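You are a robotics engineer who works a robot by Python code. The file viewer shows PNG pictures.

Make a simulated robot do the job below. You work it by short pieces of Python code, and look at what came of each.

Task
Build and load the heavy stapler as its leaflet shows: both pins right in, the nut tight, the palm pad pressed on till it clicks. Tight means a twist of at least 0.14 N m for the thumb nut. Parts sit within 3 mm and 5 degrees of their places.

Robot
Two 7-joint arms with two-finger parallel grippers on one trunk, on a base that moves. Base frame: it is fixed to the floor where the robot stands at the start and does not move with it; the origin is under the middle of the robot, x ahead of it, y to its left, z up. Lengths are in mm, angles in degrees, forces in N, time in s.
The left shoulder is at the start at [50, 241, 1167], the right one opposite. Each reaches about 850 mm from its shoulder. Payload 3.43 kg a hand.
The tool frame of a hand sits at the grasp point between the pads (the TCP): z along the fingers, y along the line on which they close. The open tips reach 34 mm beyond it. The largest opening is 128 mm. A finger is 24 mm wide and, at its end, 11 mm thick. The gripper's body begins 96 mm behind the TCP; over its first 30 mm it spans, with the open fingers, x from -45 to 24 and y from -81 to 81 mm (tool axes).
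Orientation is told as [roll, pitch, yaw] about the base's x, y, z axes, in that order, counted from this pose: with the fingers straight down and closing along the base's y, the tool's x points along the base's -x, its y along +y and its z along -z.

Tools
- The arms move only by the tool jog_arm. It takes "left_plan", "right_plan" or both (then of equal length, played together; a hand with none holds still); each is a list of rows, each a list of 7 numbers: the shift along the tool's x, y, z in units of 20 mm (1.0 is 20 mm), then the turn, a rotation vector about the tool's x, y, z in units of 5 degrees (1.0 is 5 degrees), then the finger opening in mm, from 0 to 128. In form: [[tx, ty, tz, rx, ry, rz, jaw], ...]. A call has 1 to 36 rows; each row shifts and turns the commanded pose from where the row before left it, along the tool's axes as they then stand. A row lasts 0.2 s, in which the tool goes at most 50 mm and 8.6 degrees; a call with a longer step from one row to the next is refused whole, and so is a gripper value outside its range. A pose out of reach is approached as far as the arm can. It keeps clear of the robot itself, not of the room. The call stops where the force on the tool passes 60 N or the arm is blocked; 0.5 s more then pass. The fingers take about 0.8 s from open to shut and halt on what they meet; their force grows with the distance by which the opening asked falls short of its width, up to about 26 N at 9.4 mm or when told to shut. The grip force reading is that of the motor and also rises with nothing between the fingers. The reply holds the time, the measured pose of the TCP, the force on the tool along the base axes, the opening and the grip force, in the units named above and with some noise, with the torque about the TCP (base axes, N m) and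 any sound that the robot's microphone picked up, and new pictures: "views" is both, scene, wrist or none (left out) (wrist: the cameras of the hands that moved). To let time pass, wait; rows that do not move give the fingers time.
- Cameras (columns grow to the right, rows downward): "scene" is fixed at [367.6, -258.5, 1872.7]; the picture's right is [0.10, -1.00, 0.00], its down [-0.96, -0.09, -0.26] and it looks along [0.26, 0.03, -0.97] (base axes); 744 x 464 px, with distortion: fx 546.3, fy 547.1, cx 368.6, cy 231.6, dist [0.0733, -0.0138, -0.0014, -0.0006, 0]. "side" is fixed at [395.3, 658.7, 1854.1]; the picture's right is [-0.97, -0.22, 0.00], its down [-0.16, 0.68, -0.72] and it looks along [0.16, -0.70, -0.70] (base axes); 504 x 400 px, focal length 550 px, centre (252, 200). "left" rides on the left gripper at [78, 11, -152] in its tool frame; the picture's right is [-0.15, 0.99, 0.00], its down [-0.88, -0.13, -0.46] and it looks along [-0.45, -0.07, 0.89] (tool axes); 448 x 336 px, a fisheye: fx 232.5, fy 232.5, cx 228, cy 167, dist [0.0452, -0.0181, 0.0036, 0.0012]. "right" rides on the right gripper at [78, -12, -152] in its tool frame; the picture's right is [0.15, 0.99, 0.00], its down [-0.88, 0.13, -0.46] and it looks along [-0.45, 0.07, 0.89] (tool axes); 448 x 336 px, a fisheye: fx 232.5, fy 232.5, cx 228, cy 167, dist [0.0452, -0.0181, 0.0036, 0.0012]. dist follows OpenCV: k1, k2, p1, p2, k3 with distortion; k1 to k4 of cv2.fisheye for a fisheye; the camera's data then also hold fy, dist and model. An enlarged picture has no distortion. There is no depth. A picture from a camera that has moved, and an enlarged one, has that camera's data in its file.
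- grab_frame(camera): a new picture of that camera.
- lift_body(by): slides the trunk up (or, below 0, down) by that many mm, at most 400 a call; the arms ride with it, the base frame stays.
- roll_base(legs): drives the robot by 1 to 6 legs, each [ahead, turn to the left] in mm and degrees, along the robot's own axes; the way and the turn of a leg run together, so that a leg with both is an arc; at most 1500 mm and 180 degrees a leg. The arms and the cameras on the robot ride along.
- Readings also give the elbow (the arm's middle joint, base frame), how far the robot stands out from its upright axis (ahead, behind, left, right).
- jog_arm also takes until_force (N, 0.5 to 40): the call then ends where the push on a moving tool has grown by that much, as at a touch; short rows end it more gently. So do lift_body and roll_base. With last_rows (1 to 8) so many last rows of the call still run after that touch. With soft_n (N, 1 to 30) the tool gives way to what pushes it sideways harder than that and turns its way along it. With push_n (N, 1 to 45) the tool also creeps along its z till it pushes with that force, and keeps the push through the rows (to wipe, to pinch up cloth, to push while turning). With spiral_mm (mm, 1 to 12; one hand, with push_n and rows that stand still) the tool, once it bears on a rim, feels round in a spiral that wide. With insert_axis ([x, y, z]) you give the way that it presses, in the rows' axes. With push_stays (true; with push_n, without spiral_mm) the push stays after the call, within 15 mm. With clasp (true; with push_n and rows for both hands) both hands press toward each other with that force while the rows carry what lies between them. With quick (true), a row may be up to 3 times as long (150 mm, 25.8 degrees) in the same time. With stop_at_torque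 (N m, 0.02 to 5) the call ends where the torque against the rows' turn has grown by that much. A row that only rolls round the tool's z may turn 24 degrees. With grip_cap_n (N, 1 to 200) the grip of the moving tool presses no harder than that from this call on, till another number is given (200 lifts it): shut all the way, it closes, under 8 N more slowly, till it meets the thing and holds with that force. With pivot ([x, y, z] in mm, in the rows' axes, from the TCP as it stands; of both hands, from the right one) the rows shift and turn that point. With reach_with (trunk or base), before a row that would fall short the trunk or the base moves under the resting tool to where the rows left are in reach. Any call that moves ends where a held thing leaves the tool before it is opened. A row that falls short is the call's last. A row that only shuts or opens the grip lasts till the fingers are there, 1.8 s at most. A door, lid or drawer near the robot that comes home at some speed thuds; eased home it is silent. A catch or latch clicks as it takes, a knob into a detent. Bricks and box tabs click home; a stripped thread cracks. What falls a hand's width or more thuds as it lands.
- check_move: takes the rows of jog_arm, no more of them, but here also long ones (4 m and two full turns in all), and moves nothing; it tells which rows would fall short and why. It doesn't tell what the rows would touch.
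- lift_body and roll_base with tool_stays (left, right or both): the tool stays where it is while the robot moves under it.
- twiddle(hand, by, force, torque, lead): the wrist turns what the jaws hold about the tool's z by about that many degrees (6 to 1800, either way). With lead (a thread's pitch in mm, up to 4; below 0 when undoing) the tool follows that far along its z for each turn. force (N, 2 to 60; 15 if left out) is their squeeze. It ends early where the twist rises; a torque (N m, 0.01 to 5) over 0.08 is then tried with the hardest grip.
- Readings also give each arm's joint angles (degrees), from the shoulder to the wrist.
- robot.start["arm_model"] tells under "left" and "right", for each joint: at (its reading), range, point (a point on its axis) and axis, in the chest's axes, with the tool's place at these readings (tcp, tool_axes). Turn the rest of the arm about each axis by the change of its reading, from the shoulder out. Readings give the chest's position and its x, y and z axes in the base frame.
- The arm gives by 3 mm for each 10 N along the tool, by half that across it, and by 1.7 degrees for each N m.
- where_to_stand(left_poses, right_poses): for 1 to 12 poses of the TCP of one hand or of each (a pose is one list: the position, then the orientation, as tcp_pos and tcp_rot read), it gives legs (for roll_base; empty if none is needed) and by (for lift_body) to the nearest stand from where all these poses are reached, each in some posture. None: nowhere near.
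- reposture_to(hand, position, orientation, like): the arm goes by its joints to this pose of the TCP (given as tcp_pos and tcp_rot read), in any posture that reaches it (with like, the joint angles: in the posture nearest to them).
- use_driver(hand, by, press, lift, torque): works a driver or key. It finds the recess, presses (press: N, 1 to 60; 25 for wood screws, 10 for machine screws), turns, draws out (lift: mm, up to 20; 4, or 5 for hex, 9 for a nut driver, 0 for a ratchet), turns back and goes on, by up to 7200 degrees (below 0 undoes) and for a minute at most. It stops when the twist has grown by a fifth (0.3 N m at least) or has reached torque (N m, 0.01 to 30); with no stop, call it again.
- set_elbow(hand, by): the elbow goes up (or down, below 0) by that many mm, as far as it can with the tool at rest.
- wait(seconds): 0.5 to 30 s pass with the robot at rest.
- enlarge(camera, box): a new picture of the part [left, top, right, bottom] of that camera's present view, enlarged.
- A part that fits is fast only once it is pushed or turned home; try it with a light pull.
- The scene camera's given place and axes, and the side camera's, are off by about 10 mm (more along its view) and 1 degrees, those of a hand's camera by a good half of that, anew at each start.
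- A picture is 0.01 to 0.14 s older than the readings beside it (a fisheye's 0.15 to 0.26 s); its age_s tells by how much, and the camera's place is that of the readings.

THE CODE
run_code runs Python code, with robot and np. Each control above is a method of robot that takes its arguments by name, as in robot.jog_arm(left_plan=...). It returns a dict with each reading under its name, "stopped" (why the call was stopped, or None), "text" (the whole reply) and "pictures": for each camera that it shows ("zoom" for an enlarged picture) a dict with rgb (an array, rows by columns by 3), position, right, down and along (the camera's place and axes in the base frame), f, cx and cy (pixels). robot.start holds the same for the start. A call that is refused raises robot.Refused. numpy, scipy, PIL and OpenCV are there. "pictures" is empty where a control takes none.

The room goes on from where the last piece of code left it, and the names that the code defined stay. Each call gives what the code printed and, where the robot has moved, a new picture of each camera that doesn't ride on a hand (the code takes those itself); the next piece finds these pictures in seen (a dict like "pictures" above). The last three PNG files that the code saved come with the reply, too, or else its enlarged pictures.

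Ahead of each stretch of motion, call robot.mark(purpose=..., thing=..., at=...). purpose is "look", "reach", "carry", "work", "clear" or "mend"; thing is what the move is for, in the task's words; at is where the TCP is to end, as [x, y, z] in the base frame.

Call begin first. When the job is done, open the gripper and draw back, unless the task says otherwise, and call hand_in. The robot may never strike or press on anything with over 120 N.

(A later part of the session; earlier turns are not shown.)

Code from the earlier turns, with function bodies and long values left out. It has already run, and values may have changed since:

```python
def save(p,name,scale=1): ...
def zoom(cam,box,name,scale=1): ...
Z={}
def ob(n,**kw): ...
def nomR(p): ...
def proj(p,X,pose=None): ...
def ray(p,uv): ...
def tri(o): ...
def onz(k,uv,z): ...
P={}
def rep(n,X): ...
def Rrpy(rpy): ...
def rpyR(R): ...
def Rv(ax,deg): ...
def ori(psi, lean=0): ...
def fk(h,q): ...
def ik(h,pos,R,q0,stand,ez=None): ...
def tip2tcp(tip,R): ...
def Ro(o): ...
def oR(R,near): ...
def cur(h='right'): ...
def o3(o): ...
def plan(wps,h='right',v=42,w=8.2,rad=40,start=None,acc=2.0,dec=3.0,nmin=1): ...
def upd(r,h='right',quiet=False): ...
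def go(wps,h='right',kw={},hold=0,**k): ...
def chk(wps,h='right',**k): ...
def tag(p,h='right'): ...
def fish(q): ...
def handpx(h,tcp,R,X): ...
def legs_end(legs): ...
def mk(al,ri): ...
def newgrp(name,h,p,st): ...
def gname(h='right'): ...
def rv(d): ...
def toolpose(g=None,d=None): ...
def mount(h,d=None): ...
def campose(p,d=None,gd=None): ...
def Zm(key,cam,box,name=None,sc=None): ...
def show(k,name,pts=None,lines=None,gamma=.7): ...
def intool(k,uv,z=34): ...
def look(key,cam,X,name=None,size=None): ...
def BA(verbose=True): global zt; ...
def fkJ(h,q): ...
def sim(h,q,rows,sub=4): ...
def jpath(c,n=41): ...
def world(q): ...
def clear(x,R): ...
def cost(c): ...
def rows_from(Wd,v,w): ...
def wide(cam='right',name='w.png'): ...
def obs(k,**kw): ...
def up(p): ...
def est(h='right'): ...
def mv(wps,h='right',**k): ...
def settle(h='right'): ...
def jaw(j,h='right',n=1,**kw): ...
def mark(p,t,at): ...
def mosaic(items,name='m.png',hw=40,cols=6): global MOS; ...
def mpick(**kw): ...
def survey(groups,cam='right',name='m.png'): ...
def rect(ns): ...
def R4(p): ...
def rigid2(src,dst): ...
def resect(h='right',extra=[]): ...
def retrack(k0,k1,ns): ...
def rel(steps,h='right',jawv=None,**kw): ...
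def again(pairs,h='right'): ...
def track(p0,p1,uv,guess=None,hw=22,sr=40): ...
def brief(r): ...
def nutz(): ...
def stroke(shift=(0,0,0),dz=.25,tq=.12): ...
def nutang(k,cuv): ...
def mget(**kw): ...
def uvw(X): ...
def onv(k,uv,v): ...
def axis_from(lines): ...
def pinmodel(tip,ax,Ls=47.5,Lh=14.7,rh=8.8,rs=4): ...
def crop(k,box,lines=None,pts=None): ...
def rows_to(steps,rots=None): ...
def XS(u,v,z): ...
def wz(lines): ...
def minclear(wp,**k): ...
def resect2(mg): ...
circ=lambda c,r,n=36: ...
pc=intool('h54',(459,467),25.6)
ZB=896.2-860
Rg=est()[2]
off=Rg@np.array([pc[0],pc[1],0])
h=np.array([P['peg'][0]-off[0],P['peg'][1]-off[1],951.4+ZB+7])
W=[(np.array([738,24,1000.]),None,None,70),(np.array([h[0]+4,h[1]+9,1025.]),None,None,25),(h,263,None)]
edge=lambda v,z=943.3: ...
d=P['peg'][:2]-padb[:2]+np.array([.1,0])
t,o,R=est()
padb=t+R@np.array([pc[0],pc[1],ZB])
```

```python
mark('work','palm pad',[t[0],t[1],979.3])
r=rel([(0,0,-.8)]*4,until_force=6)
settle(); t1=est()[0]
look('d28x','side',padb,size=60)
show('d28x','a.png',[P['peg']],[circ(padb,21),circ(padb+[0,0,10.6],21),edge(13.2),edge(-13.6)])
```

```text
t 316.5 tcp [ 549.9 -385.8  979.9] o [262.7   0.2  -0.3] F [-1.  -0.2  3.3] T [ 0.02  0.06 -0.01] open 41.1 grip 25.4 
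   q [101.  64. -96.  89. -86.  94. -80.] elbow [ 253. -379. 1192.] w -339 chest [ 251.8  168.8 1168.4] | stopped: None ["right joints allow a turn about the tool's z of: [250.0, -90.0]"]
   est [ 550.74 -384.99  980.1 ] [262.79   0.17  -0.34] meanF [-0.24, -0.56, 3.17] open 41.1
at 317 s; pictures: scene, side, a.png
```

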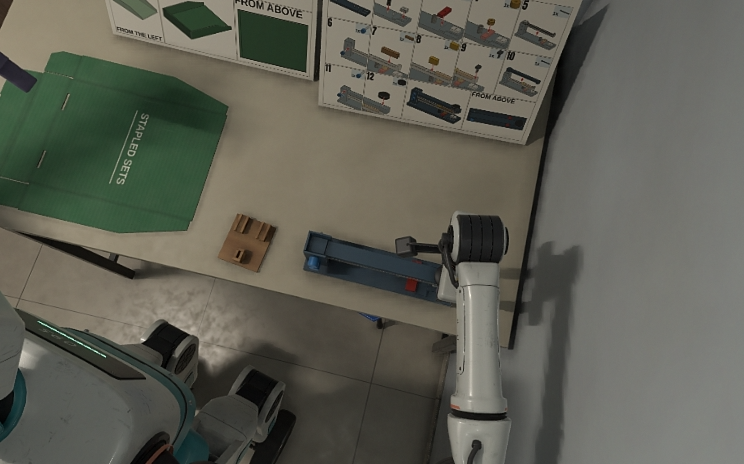

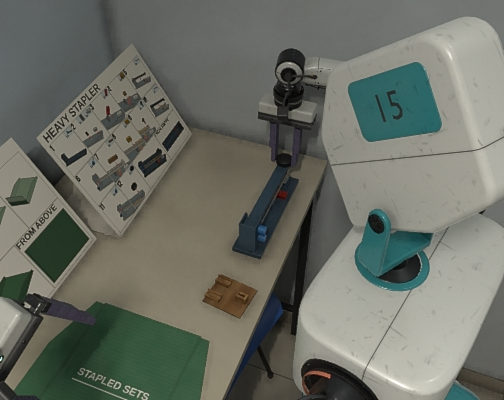

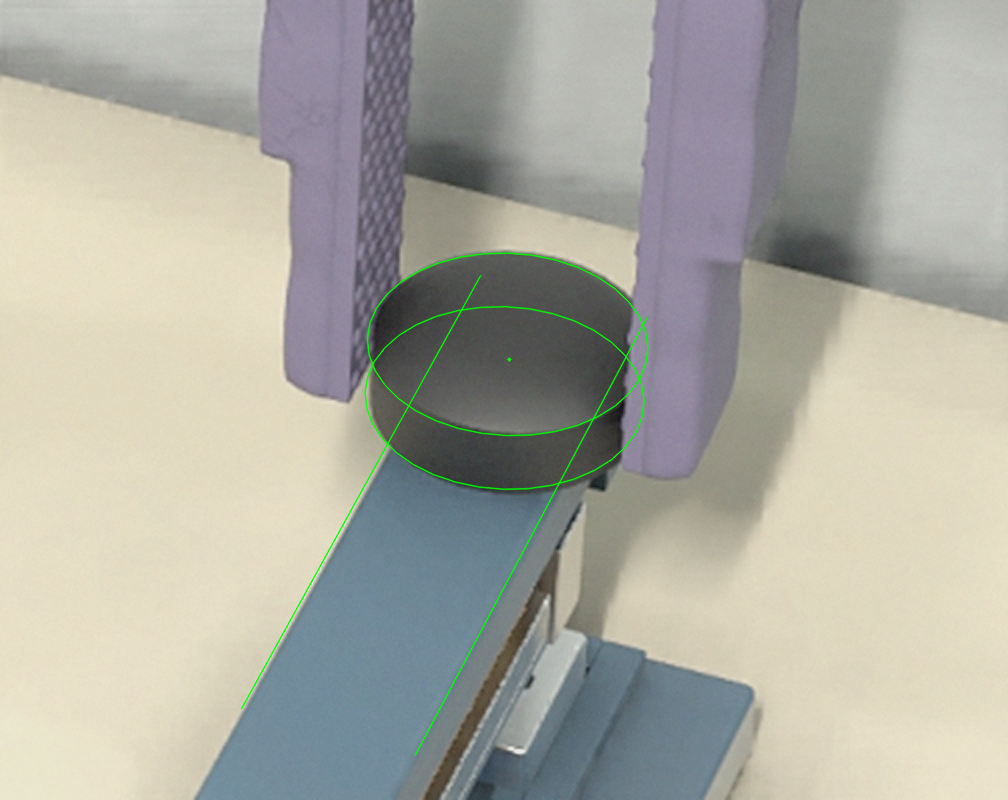

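```python
mark('work','palm pad',[t[0],t[1],982.5])
r=rel([(0,0,1.6),(0,0,1.6),(0,0,1.1),(0,0,.9),(0,0,.8)],until_force=5.5)
settle(); t2=est()[0]
look('d29x','side',padb,size=60)
show('d29x','a.png',[P['peg']],[circ(padb,21),circ(padb+[0,0,10.6],21),edge(13.2),edge(-13.6)])
for k in ('d28x','d29x'):
    print(k,[ (n,np.round(np.array(track(Z['d27x'],Z[k],q,hw=hw,sr=30)[0])-q,1)) for n,q,hw in (('finger',(690,465),22),('pad',(410,272),40),('pad/lever',(385,440),26),('lever',(598,482),14),('magazine',(520,745),20),('base',(745,695),22))])
```

```text
t 318.5 tcp [ 549.9 -384.8  983.1] o [262.8   0.2  -0.2] F [ 0.3  0.8 -2.1] T [-0.05  0.03  0.04] open 41.1 grip 26.2 
   q [101.  64. -96.  89. -86.  94. -80.] elbow [ 251. -378. 1192.] w -337 chest [ 252.1  168.5 1168.3] | stopped: None ["right joints allow a turn about the tool's z of: [250.0, -90.0]"]
   est [ 550.26 -385.23  982.8 ] [262.78   0.24  -0.29] meanF [-0.05, 0.81, -2.2] open 41.1
d28x [('finger', array([2.8, 3. ])), ('pad', array([3.2, 2.4])), ('pad/lever', array([2.9, 2.1])), ('lever', array([2.4, 3. ])), ('magazine', array([ 0.2, -0. ])), ('base', array([ 0., -0.]))]
d29x [('finger', array([  6.1, -16.1])), ('pad', array([  5.9, -16.5])), ('pad/lever', array([  5.8, -15.7])), ('lever', array([  6.5, -17.2])), ('magazine', array([ 0.1, -0. ])), ('base', array([-0., -0.]))]
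at 319 s; pictures: scene, side, a.png
```

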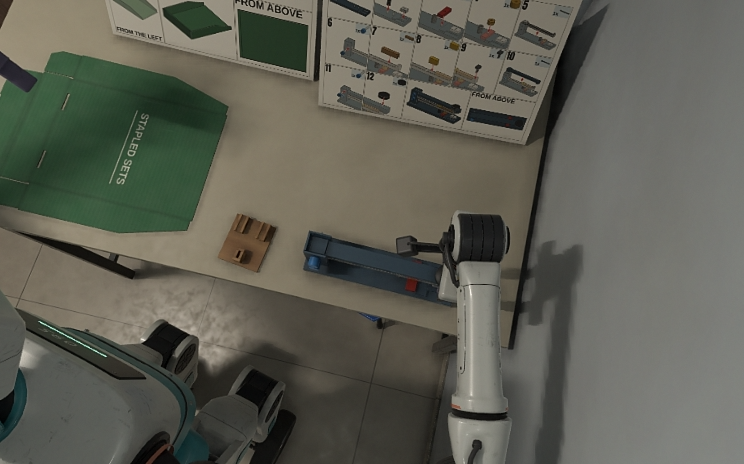

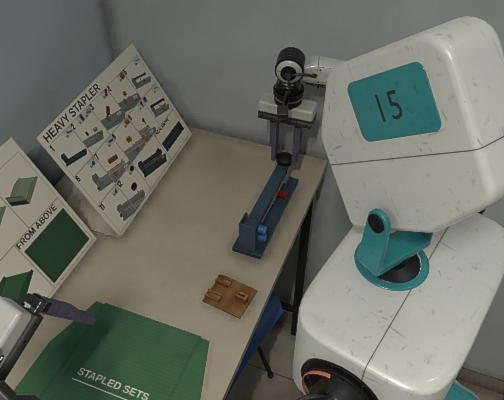

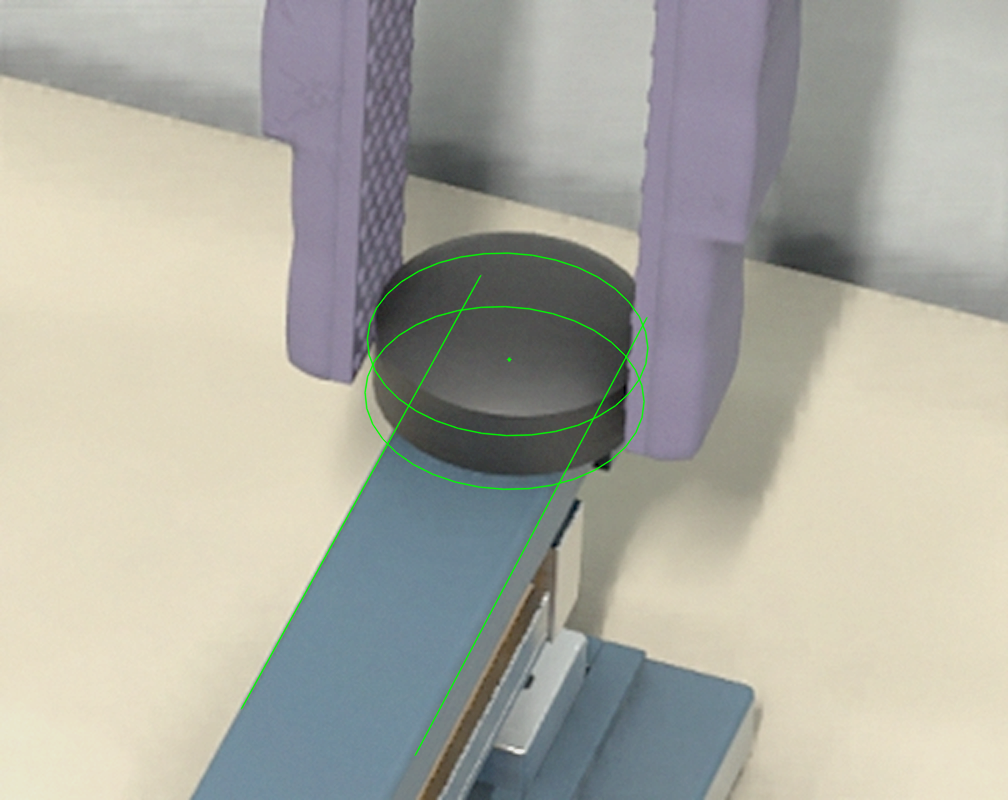

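```python
e=np.array([505,-365,1105.])
W=[(np.array([550.6,-385.3,1040.]),None,62,40),(e,263,62)]
print(chk(W))
mark('work','palm pad',[550.7,-385.3,979.8])
r=rel([(0,0,-1.6),(0,0,-1.2),(0,0,-.8)],until_force=4)
mark('clear','palm pad',e)
r=jaw(58)
r=mv(W)
settle()
look('d30x','side',padb,size=60)
c=np.array([*P['peg'][:2],943.3])
show('d30x','a.png',[P['peg']],[circ(c,21),circ(c+[0,0,10.6],21),edge(13.2),edge(-13.6)])
look('d31x','side',XS(110,0,905),size=150); show('d31x','b.png')
look('s31','scene',XS(110,0,905),size=190); show('s31','c.png')
```

```text
('every row is in reach', 6)
t 320.0 tcp [ 550.8 -385.6  980.4] o [262.8   0.1  -0.3] F [ 0.1 -2.3 -0.4] T [0.07 0.05 0.05] open 41.1 grip 25.9 
   q [101.  64. -96.  89. -86.  94. -80.] elbow [ 248. -382. 1194.] w -342 chest [ 252.   168.5 1168.3] | stopped: None ["right joints allow a turn about the tool's z of: [250.0, -90.0]"]
t 320.8 tcp [ 550.9 -385.4  980.3] o [262.8   0.1  -0.2] F [ 0.  -0.7 -0.1] T [-0.02 -0.01  0.  ] open 58.2 grip 0.1 
   q [101.  64. -96.  89. -86.  94. -80.] elbow [ 248. -382. 1194.] w -342 chest [ 252.   168.6 1168.3] | stopped: None ['left_mean force: [-0.15, -0.17, -0.17]', 'right_mean force: [-0.08, -0.45, -0.09]', "right joints allow a turn about the tool's z of: [250.0, -90.0]"]
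t 322.5 tcp [ 503.5 -366.2 1103.4] o [263.3  -0.1  -0.1] F [-0.7 -0.5 -0.2] T [0.01 0.02 0.02] open 62.2 grip 0.1 
   q [112.  67. -88.  93. -79. 112. -76.] elbow [ 227. -378. 1220.] w -341 chest [ 252.   168.5 1168.3] | stopped: None ["right joints allow a turn about the tool's z of: [250.0, -90.0]"]
   est [ 504.32 -365.94 1103.02] [263.34  -0.14  -0.11] meanF [-0.35, -0.14, -0.47] open 62.2
at 323 s; pictures: scene, side, a.png, b.png, c.png
```

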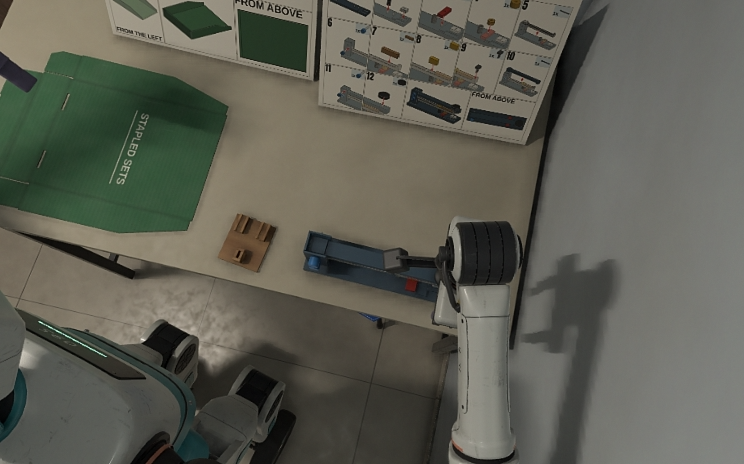

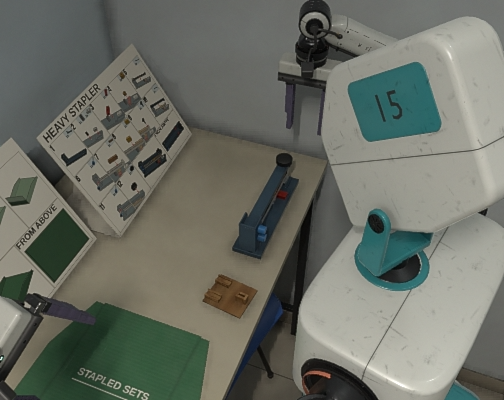

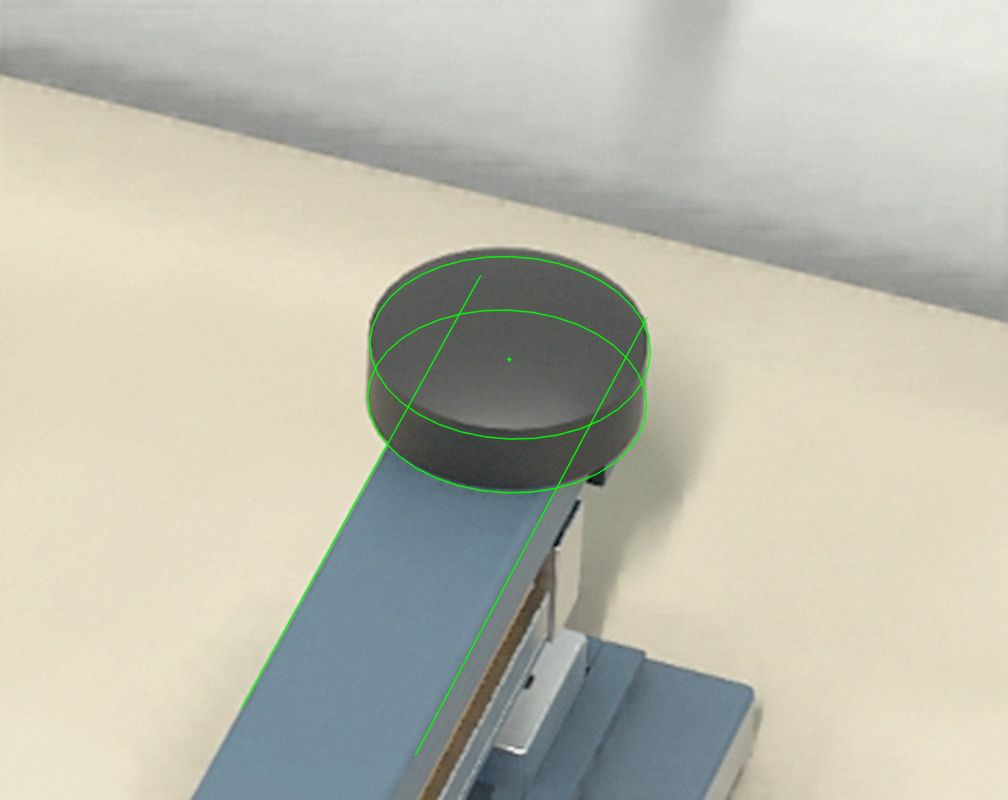

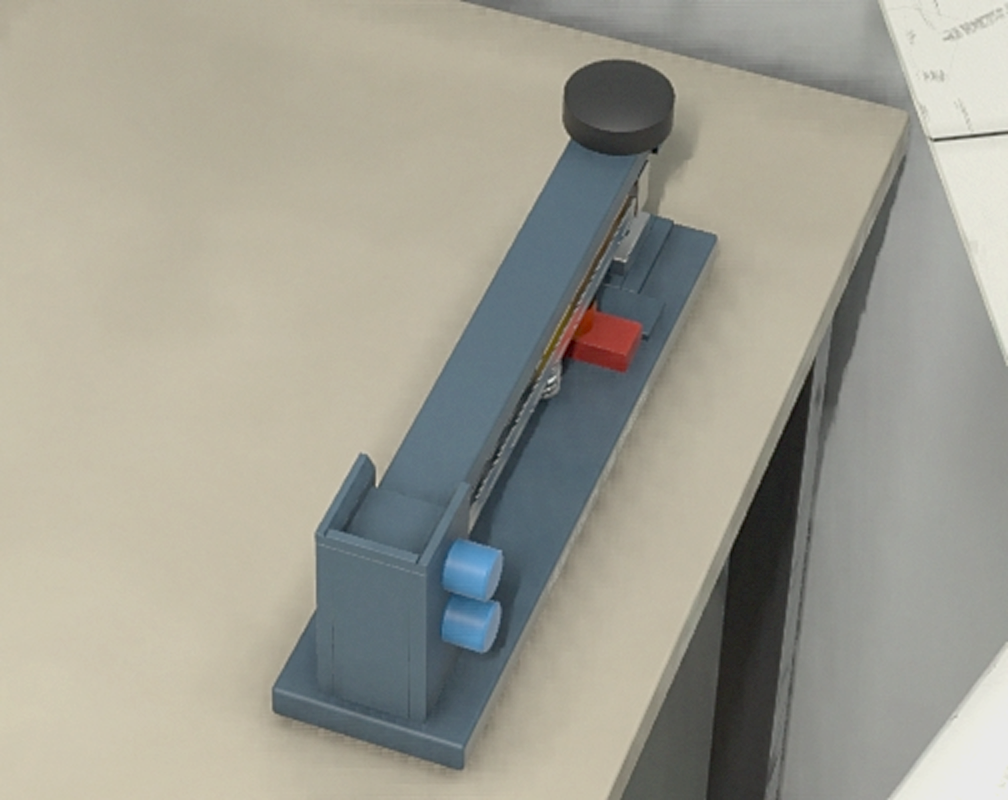

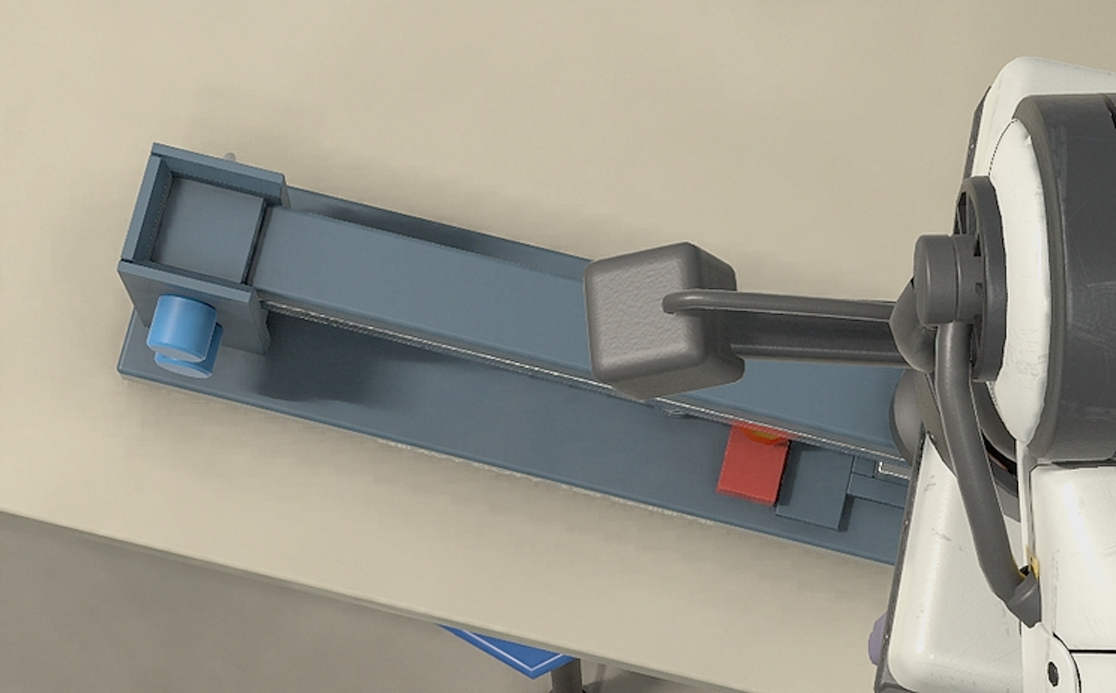

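```python
look('h57','right',XS(130,0,915),size=300); show('h57','a.png')
look('l31','left',XS(60,0,915),size=90); show('l31','b.png')
Zm('s32','scene',[325,20,545,150]); show('s32','c.png')
# lever rest height before the pad / now
Xl=onz('d27x',(598,482),932)
q=proj(Z['d26x'],Xl); q2=proj(Z['d30x'],Xl)
print(q,q2,track(Z['d26x'],Z['d30x'],tuple(q+[0,4]),guess=tuple(q2+[0,4]),hw=10,sr=20))
```

```text
[581.4 565.2] [598. 482.] ((np.float64(598.2224882096035), np.float64(484.9750628359585)), np.float32(0.97714776))
at 323 s; pictures: a.png, b.png, c.png
```

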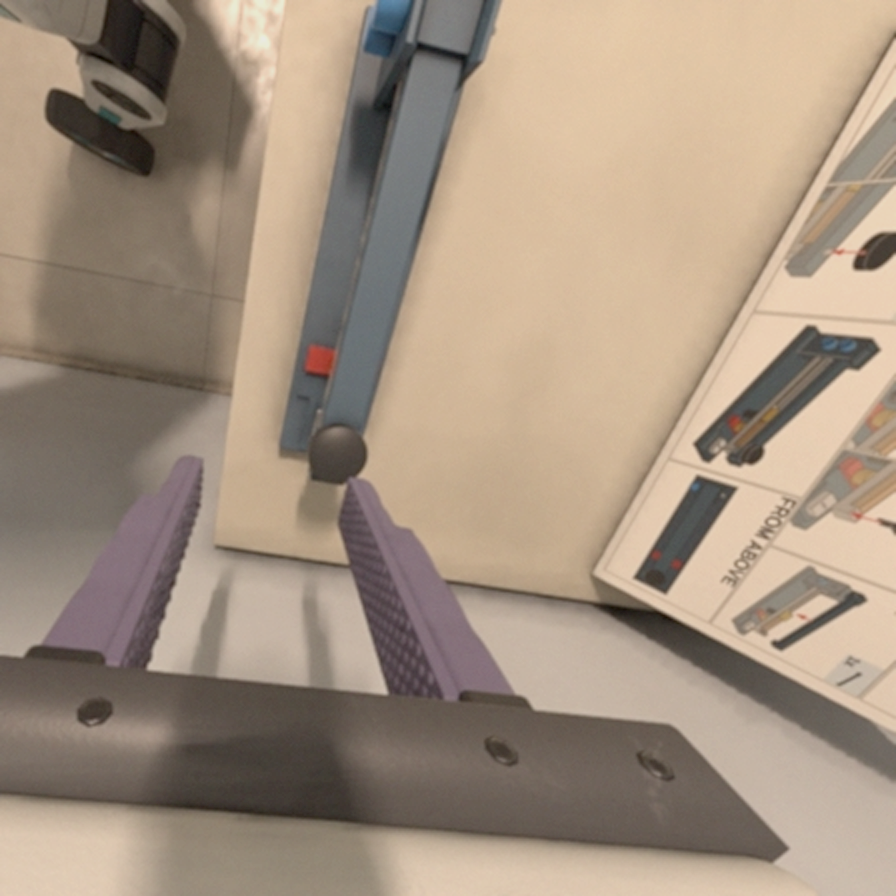

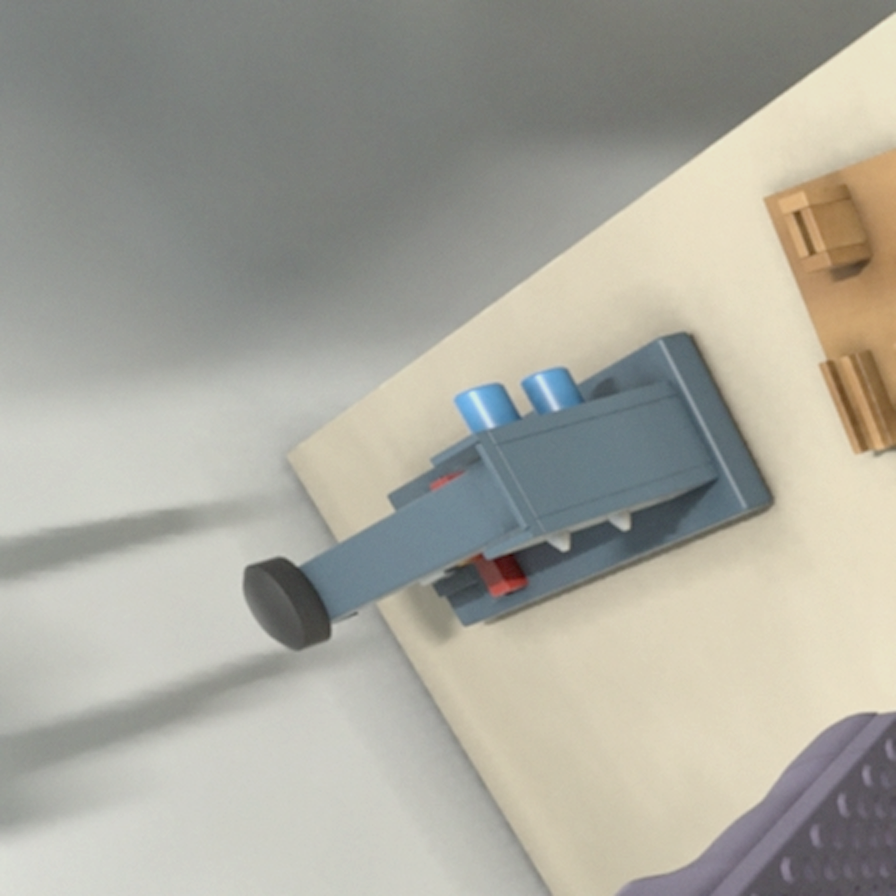

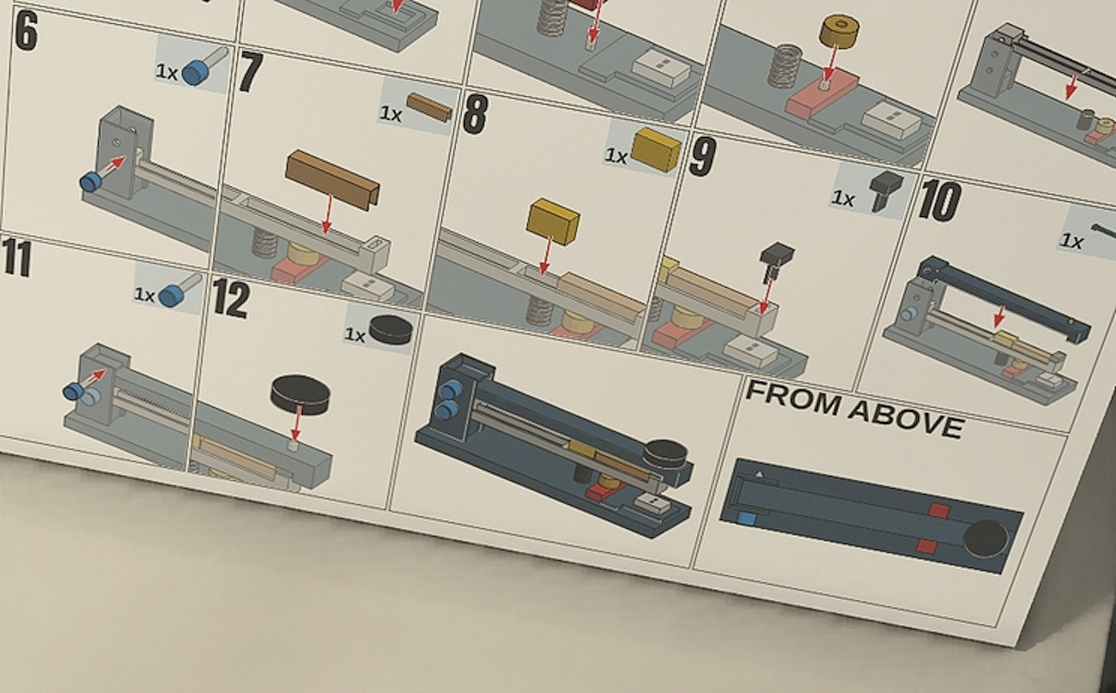

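Request:
hand_in()

```text
Handed in.
```

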